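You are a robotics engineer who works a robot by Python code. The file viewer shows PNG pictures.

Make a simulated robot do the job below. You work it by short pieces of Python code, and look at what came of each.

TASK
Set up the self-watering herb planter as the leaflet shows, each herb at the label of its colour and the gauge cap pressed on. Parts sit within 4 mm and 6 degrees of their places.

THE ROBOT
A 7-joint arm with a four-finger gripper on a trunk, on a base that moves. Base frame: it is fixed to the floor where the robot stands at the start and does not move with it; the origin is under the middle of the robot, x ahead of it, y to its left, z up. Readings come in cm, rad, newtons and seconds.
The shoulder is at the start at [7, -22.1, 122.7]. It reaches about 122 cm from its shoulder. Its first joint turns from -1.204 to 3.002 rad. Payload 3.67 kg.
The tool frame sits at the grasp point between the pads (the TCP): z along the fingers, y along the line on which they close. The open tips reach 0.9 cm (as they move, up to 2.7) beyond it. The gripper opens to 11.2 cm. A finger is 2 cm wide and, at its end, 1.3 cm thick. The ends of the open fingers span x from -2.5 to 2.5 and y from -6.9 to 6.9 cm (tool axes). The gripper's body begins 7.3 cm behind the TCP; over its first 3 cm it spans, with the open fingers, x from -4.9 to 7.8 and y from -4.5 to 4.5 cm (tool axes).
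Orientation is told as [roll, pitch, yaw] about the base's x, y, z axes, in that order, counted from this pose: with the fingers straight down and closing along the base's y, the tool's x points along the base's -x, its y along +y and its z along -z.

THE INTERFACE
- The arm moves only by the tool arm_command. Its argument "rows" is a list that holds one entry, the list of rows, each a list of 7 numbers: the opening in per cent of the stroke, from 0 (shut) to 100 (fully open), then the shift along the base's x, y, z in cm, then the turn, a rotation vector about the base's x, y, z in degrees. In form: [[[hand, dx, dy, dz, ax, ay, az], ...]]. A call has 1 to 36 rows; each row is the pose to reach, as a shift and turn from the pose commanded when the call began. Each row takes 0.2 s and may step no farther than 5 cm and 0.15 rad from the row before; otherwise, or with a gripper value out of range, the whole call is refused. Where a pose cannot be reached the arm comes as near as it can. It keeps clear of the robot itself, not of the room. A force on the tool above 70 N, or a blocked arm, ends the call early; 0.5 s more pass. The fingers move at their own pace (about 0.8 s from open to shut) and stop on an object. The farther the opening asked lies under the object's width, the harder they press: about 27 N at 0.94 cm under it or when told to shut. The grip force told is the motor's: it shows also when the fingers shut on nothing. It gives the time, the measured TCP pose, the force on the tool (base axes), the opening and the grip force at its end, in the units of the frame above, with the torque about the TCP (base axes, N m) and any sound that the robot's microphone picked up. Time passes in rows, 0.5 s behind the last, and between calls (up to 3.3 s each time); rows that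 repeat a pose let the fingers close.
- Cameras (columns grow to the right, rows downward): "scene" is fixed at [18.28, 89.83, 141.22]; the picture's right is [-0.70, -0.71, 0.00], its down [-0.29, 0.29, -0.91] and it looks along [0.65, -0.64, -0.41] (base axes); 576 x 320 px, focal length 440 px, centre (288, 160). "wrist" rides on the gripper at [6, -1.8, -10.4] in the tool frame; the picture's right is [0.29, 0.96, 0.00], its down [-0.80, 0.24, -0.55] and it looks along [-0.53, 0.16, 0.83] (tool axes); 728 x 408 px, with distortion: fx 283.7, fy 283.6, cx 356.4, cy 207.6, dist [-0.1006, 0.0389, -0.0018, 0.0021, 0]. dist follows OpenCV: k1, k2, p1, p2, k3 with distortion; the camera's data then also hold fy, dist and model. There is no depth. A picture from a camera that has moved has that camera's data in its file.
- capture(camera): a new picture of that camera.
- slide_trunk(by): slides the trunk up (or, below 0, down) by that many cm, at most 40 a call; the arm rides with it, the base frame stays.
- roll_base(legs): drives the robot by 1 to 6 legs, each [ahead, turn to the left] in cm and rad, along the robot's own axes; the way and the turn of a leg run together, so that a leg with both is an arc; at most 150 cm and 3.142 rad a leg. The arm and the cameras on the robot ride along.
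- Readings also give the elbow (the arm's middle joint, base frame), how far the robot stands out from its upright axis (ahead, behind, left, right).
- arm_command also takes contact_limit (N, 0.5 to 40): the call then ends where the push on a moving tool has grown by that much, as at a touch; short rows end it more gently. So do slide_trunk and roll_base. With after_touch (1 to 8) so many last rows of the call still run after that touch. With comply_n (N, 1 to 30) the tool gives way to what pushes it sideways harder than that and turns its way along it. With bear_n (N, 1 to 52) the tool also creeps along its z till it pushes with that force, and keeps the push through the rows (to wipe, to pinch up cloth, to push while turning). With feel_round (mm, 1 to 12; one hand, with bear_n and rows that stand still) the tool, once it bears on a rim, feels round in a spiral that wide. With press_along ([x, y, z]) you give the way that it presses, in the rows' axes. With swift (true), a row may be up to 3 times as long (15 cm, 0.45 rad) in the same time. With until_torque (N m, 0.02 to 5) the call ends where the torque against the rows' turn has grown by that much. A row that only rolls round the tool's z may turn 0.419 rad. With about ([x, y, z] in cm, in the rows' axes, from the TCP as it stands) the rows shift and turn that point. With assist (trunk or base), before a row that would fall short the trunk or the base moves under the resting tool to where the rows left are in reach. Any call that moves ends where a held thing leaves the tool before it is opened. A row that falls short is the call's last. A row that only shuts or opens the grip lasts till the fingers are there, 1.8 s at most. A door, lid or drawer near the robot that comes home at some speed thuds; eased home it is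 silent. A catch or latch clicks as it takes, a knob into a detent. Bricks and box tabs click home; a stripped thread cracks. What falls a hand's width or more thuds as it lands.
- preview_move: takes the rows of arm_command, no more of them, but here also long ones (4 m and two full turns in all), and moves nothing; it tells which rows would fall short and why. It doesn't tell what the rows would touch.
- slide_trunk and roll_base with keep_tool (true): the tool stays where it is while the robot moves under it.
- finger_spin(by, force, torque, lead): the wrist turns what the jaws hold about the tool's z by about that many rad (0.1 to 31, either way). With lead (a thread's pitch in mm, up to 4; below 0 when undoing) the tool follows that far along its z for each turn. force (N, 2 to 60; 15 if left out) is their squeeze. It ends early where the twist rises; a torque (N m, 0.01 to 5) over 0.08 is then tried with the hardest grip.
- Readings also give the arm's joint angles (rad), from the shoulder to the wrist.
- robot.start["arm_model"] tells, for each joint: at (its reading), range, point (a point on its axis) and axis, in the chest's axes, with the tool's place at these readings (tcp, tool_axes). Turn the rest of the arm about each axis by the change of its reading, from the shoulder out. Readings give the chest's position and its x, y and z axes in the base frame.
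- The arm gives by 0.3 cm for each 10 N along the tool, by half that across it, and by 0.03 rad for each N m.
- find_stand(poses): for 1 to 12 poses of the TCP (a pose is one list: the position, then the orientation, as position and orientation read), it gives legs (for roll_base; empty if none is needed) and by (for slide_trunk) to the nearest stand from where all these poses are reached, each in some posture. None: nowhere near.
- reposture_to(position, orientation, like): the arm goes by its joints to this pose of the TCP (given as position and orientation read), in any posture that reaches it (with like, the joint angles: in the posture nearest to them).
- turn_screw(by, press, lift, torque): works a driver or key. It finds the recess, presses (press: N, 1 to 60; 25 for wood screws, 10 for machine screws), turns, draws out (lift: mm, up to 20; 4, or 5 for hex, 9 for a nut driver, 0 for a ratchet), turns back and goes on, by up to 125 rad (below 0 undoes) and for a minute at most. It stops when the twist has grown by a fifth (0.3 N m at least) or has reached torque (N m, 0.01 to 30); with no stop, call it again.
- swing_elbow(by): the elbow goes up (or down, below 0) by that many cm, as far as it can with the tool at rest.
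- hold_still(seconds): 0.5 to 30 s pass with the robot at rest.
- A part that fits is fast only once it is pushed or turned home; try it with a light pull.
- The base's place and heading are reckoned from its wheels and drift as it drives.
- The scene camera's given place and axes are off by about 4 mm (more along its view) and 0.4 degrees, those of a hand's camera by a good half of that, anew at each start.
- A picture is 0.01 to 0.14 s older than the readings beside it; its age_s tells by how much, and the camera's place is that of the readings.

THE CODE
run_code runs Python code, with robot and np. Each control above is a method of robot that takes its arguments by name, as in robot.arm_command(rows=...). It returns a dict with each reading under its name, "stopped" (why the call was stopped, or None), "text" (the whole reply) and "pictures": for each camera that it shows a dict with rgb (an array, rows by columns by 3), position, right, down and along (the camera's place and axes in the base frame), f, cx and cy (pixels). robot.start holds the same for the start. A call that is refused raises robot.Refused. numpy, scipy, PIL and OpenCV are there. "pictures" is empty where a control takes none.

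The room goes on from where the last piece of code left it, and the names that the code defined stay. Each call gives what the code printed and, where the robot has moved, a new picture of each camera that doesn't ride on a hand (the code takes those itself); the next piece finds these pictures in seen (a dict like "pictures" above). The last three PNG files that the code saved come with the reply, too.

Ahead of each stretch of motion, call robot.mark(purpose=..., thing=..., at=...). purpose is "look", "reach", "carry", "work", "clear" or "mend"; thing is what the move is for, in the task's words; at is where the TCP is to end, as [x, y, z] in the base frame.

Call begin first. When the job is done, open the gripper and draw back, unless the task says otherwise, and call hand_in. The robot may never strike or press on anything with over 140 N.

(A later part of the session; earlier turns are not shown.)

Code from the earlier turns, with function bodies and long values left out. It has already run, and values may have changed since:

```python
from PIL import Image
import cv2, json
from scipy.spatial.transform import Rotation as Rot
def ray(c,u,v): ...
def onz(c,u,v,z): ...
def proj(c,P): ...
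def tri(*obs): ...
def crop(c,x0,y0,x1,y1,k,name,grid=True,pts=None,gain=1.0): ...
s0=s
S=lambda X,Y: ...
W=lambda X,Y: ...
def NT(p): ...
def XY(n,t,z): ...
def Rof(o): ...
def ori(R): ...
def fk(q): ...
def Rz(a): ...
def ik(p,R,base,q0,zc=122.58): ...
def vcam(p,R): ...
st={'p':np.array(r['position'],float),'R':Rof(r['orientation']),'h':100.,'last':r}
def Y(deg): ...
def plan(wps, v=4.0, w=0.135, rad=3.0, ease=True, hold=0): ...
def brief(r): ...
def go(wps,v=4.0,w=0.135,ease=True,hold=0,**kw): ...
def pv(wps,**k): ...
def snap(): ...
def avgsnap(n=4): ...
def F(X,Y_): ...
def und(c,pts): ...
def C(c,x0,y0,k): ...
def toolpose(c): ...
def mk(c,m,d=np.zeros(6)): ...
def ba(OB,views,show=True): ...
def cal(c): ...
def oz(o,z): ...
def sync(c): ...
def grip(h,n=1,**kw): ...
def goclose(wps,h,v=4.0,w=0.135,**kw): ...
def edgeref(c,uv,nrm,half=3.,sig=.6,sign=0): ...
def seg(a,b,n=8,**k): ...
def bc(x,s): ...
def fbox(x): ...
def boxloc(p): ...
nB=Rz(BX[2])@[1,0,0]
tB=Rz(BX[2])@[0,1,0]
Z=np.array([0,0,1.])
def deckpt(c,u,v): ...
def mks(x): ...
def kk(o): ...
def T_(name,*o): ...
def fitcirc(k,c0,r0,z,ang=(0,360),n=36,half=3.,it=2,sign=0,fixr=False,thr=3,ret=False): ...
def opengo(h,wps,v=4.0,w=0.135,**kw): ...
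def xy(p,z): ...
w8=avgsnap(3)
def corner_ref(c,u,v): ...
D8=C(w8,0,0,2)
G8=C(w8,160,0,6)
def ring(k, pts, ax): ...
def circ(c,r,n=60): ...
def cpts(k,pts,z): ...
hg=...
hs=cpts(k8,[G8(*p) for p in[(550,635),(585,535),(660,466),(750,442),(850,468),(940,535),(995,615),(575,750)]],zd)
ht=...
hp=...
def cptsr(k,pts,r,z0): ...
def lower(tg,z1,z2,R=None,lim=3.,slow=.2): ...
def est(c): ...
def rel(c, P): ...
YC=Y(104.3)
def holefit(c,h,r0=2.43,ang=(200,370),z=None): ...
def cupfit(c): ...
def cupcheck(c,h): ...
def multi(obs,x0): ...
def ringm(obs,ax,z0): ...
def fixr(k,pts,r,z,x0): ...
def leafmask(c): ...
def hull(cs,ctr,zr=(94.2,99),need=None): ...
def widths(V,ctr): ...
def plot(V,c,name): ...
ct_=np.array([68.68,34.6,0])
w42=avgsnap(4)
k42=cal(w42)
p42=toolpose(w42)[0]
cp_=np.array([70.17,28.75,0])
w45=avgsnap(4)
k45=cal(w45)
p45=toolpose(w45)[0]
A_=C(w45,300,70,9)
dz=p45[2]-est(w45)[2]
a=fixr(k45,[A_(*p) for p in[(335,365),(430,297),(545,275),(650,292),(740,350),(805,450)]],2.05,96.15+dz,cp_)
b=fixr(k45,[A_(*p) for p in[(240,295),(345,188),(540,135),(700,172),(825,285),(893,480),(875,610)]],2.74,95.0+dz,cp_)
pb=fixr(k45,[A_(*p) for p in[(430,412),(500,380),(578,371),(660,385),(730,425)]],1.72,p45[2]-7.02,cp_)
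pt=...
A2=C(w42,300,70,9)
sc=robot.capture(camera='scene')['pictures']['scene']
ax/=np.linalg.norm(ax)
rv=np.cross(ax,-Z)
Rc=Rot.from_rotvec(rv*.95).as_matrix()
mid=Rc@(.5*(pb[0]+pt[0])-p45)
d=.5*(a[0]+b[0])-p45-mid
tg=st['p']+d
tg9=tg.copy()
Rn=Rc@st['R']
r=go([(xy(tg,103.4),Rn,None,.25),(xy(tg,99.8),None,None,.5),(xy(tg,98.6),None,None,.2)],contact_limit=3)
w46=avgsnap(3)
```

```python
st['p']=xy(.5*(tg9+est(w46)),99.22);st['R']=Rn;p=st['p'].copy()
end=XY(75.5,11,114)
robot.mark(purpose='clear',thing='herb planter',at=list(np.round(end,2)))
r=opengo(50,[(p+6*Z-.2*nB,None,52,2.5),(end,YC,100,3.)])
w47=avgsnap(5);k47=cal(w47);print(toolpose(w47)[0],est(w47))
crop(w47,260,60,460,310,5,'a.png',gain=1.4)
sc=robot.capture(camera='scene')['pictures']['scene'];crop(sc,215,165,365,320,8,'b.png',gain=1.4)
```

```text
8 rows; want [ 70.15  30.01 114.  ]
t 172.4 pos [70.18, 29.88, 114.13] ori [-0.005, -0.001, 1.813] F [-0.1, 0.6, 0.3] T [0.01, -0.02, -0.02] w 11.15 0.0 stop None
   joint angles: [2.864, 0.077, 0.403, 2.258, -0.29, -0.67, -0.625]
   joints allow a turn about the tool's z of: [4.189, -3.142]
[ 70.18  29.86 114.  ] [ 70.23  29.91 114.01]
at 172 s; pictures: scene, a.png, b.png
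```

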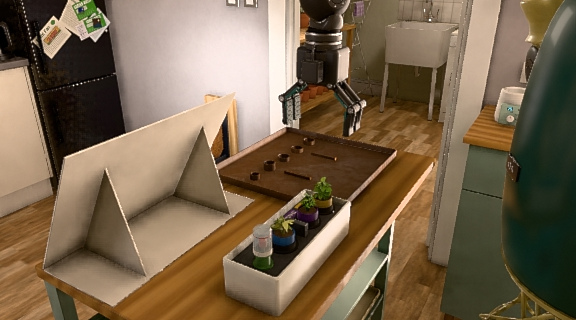

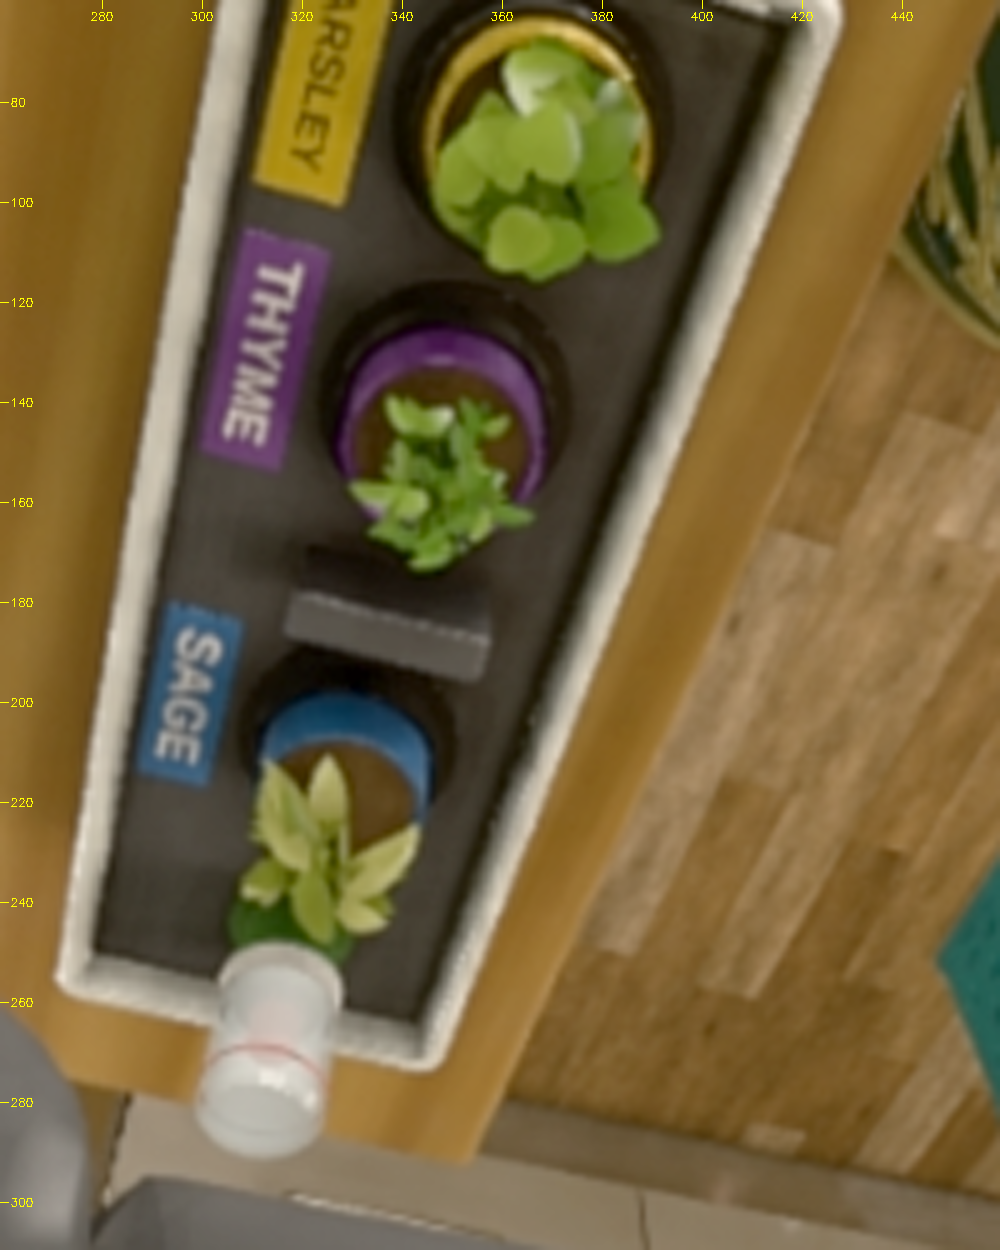

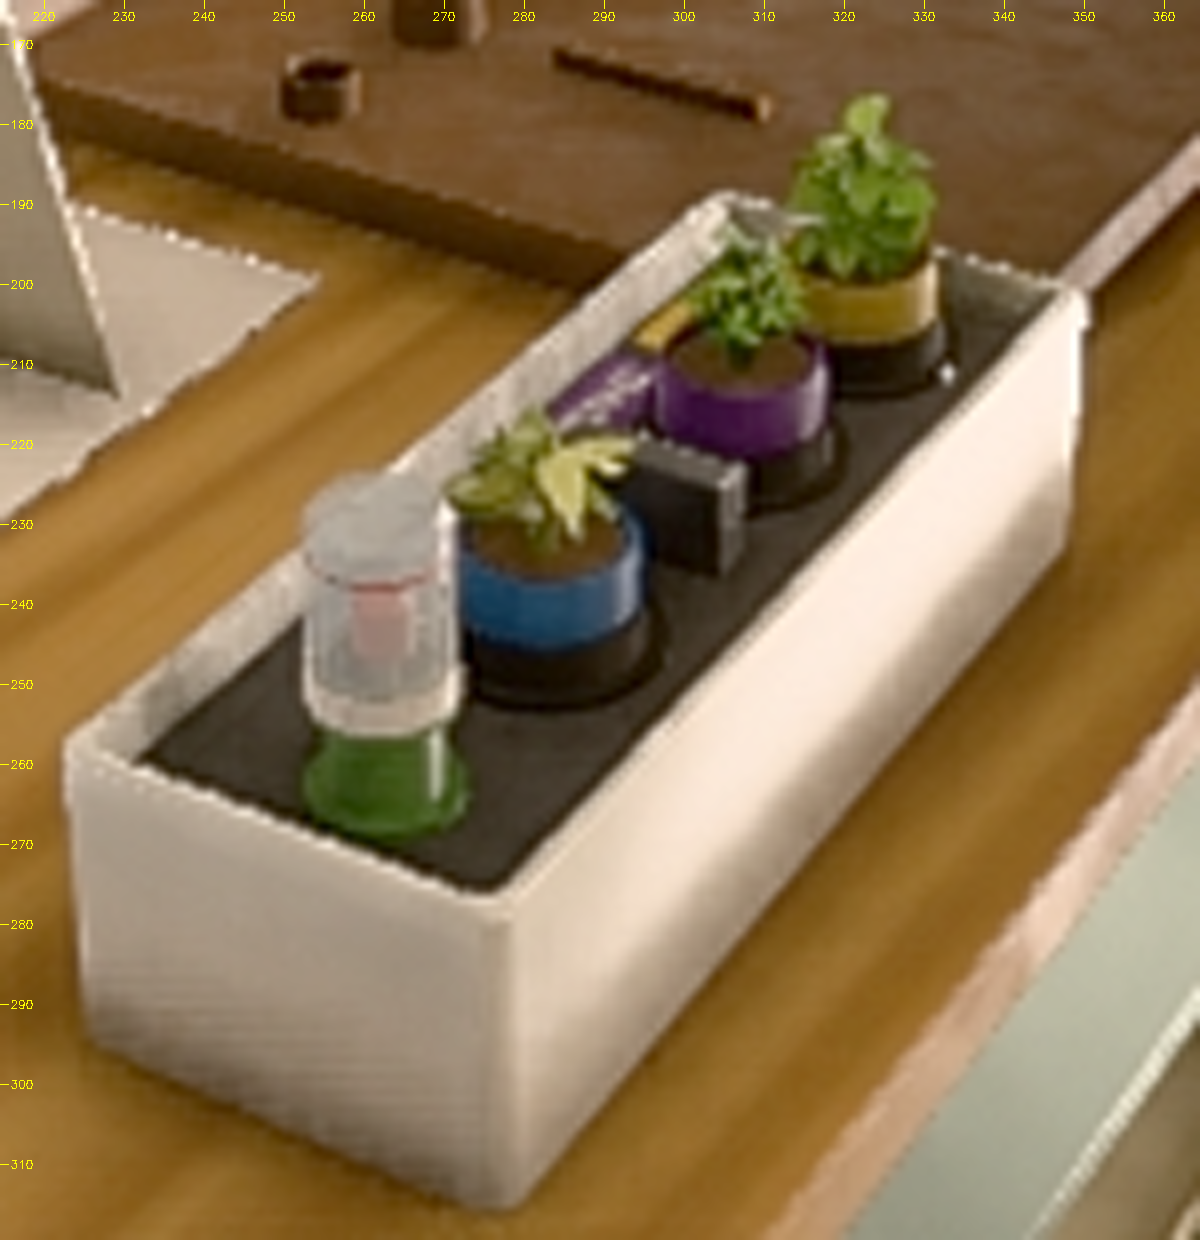

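```python
G_=C(w47,260,60,5)
for nm,pts,r0,z,h in[('parsley',[(424,150),(450,70),(540,18),(620,60),(655,150)],1.97,97.6,hp),('thyme',[(337,440),(365,385),(440,355),(520,385),(550,450),(525,510)],1.97,97.6,ht),('sage',[(265,768),(300,742),(345,733),(400,752),(430,795)],1.97,97.6,hs),('cap',[(196,1110),(215,1145),(260,1159),(305,1143),(328,1105)],1.55,101.5,hg)]:
    c,e=fixr(k47,[G_(*p) for p in pts],r0,z,h);print(nm,'off its hole',(c-h)[:2],'fit',np.abs(e).max().round(2))
print('deck: holes in trough frame',[boxloc(h)[:2] for h in(hp,ht,hs,hg)],'mid of thyme and sage',.5*(boxloc(ht)+boxloc(hs))[:2])
print('trough corners now',[boxloc(onz(k47,*G_(*p)[1:],95.9))[:2] for p in[(52,990),(440,1075)]])
d=np.abs(cv2.GaussianBlur(sc['rgb'],(0,0),1).astype(int)-cv2.GaussianBlur(s0['rgb'],(0,0),1).astype(int)).max(2)
Image.fromarray(cv2.resize(np.clip(d*3,0,255).astype(np.uint8),None,fx=2,fy=2)).save('a.png')
```

```text
parsley off its hole [ 0.14 -0.33] fit 0.11
thyme off its hole [ 0.13 -0.2 ] fit 0.18
sage off its hole [ 0.08 -0.24] fit 0.06
cap off its hole [0.2  0.18] fit 0.14
deck: holes in trough frame [array([ -0.73, -10.61]), array([-0.7 , -4.59]), array([-0.69,  4.49]), array([-0.7 , 10.75])] mid of thyme and sage [-0.7  -0.05]
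trough corners now [array([ 5.58, 14.11]), array([-5.6 , 14.19])]
at 172 s; pictures: a.png
```

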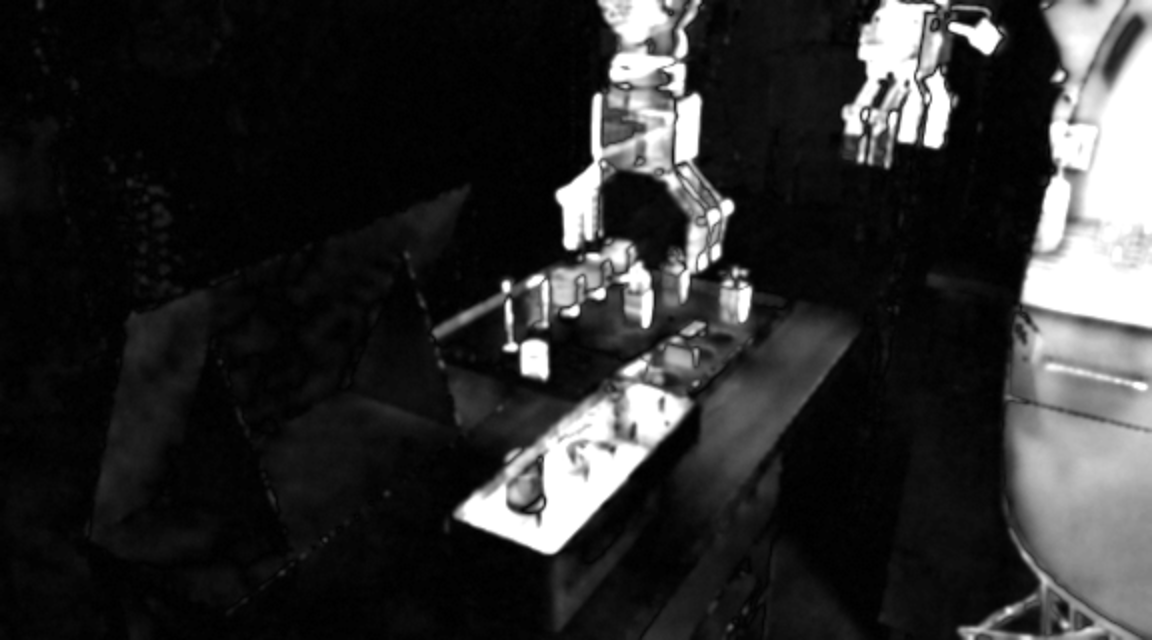

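```python
k8=cal(w8)
ref=[(G8(607,84),G_(137,770)),(G8(583,298),G_(207,787)),(G8(1095,452),G_(243,618)),(G8(1148,252),G_(170,600)),(D8(985,248),G_(343,208)),(D8(1015,194),G_(252,183)),(D8(960,239),G_(330,251)),(D8(814,191),G_(280,472))]
dd=np.array([onz(k47,*b[1:],94.75)-onz(k8,*a[1:],94.75) for a,b in ref]);print(dd[:,:2].T);off=dd.mean(0);print('common',off)
pts=[]
for nm,h,ang in[('parsley',hp,(190,370)),('thyme',ht,(170,390)),('sage',hs,(200,370))]:
    c=fitcirc(k47,h+off,1.78,97.6,ang=(225,345),half=2.5,sign=1,fixr=True,it=3);print(nm,(c-h-off)[:2]);pts+=[proj(k47,circ(xy(h+off,97.6),1.97)),proj(k47,circ(xy(h+off,95),2.72))]
pts+=[proj(k47,circ(xy(hg+off,101.5),1.55)),proj(k47,circ(xy(hg+off,95.05),1.7))]
crop(w47,290,50,410,300,5,'a.png',gain=1.7,pts=np.concatenate(pts))
```

```text
[[ 0.15  0.12  0.19  0.11  0.01  0.09  0.06  0.05]
 [-0.04 -0.03 -0.11 -0.11 -0.01  0.04 -0.02  0.03]]
common [ 0.1  -0.03  0.  ]
circle [70.19 28.43  1.78] z 97.6 n 32 mad 0.027
parsley [ 0.03 -0.25]
circle [68.78 34.4   1.78] z 97.6 n 36 mad 0.01
thyme [ 0.07 -0.12]
circle [66.54 43.2   1.78] z 97.6 n 36 mad 0.015
sage [ 0.06 -0.12]
at 172 s; pictures: a.png
```

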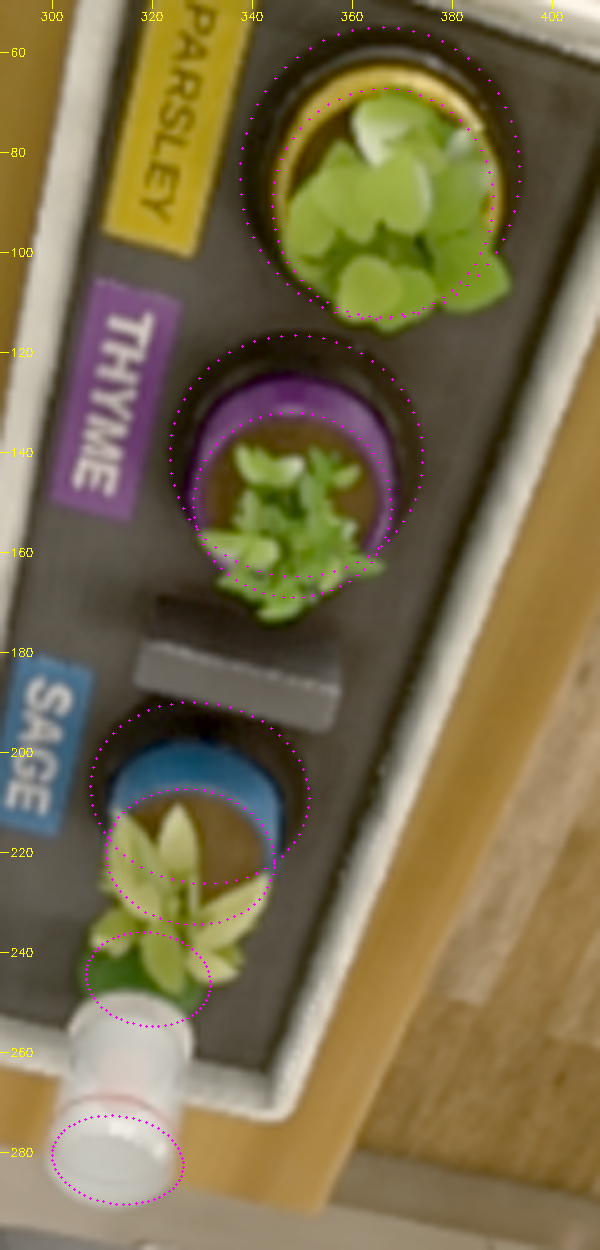

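Request:
hand_in()

```text
Handed in.
```

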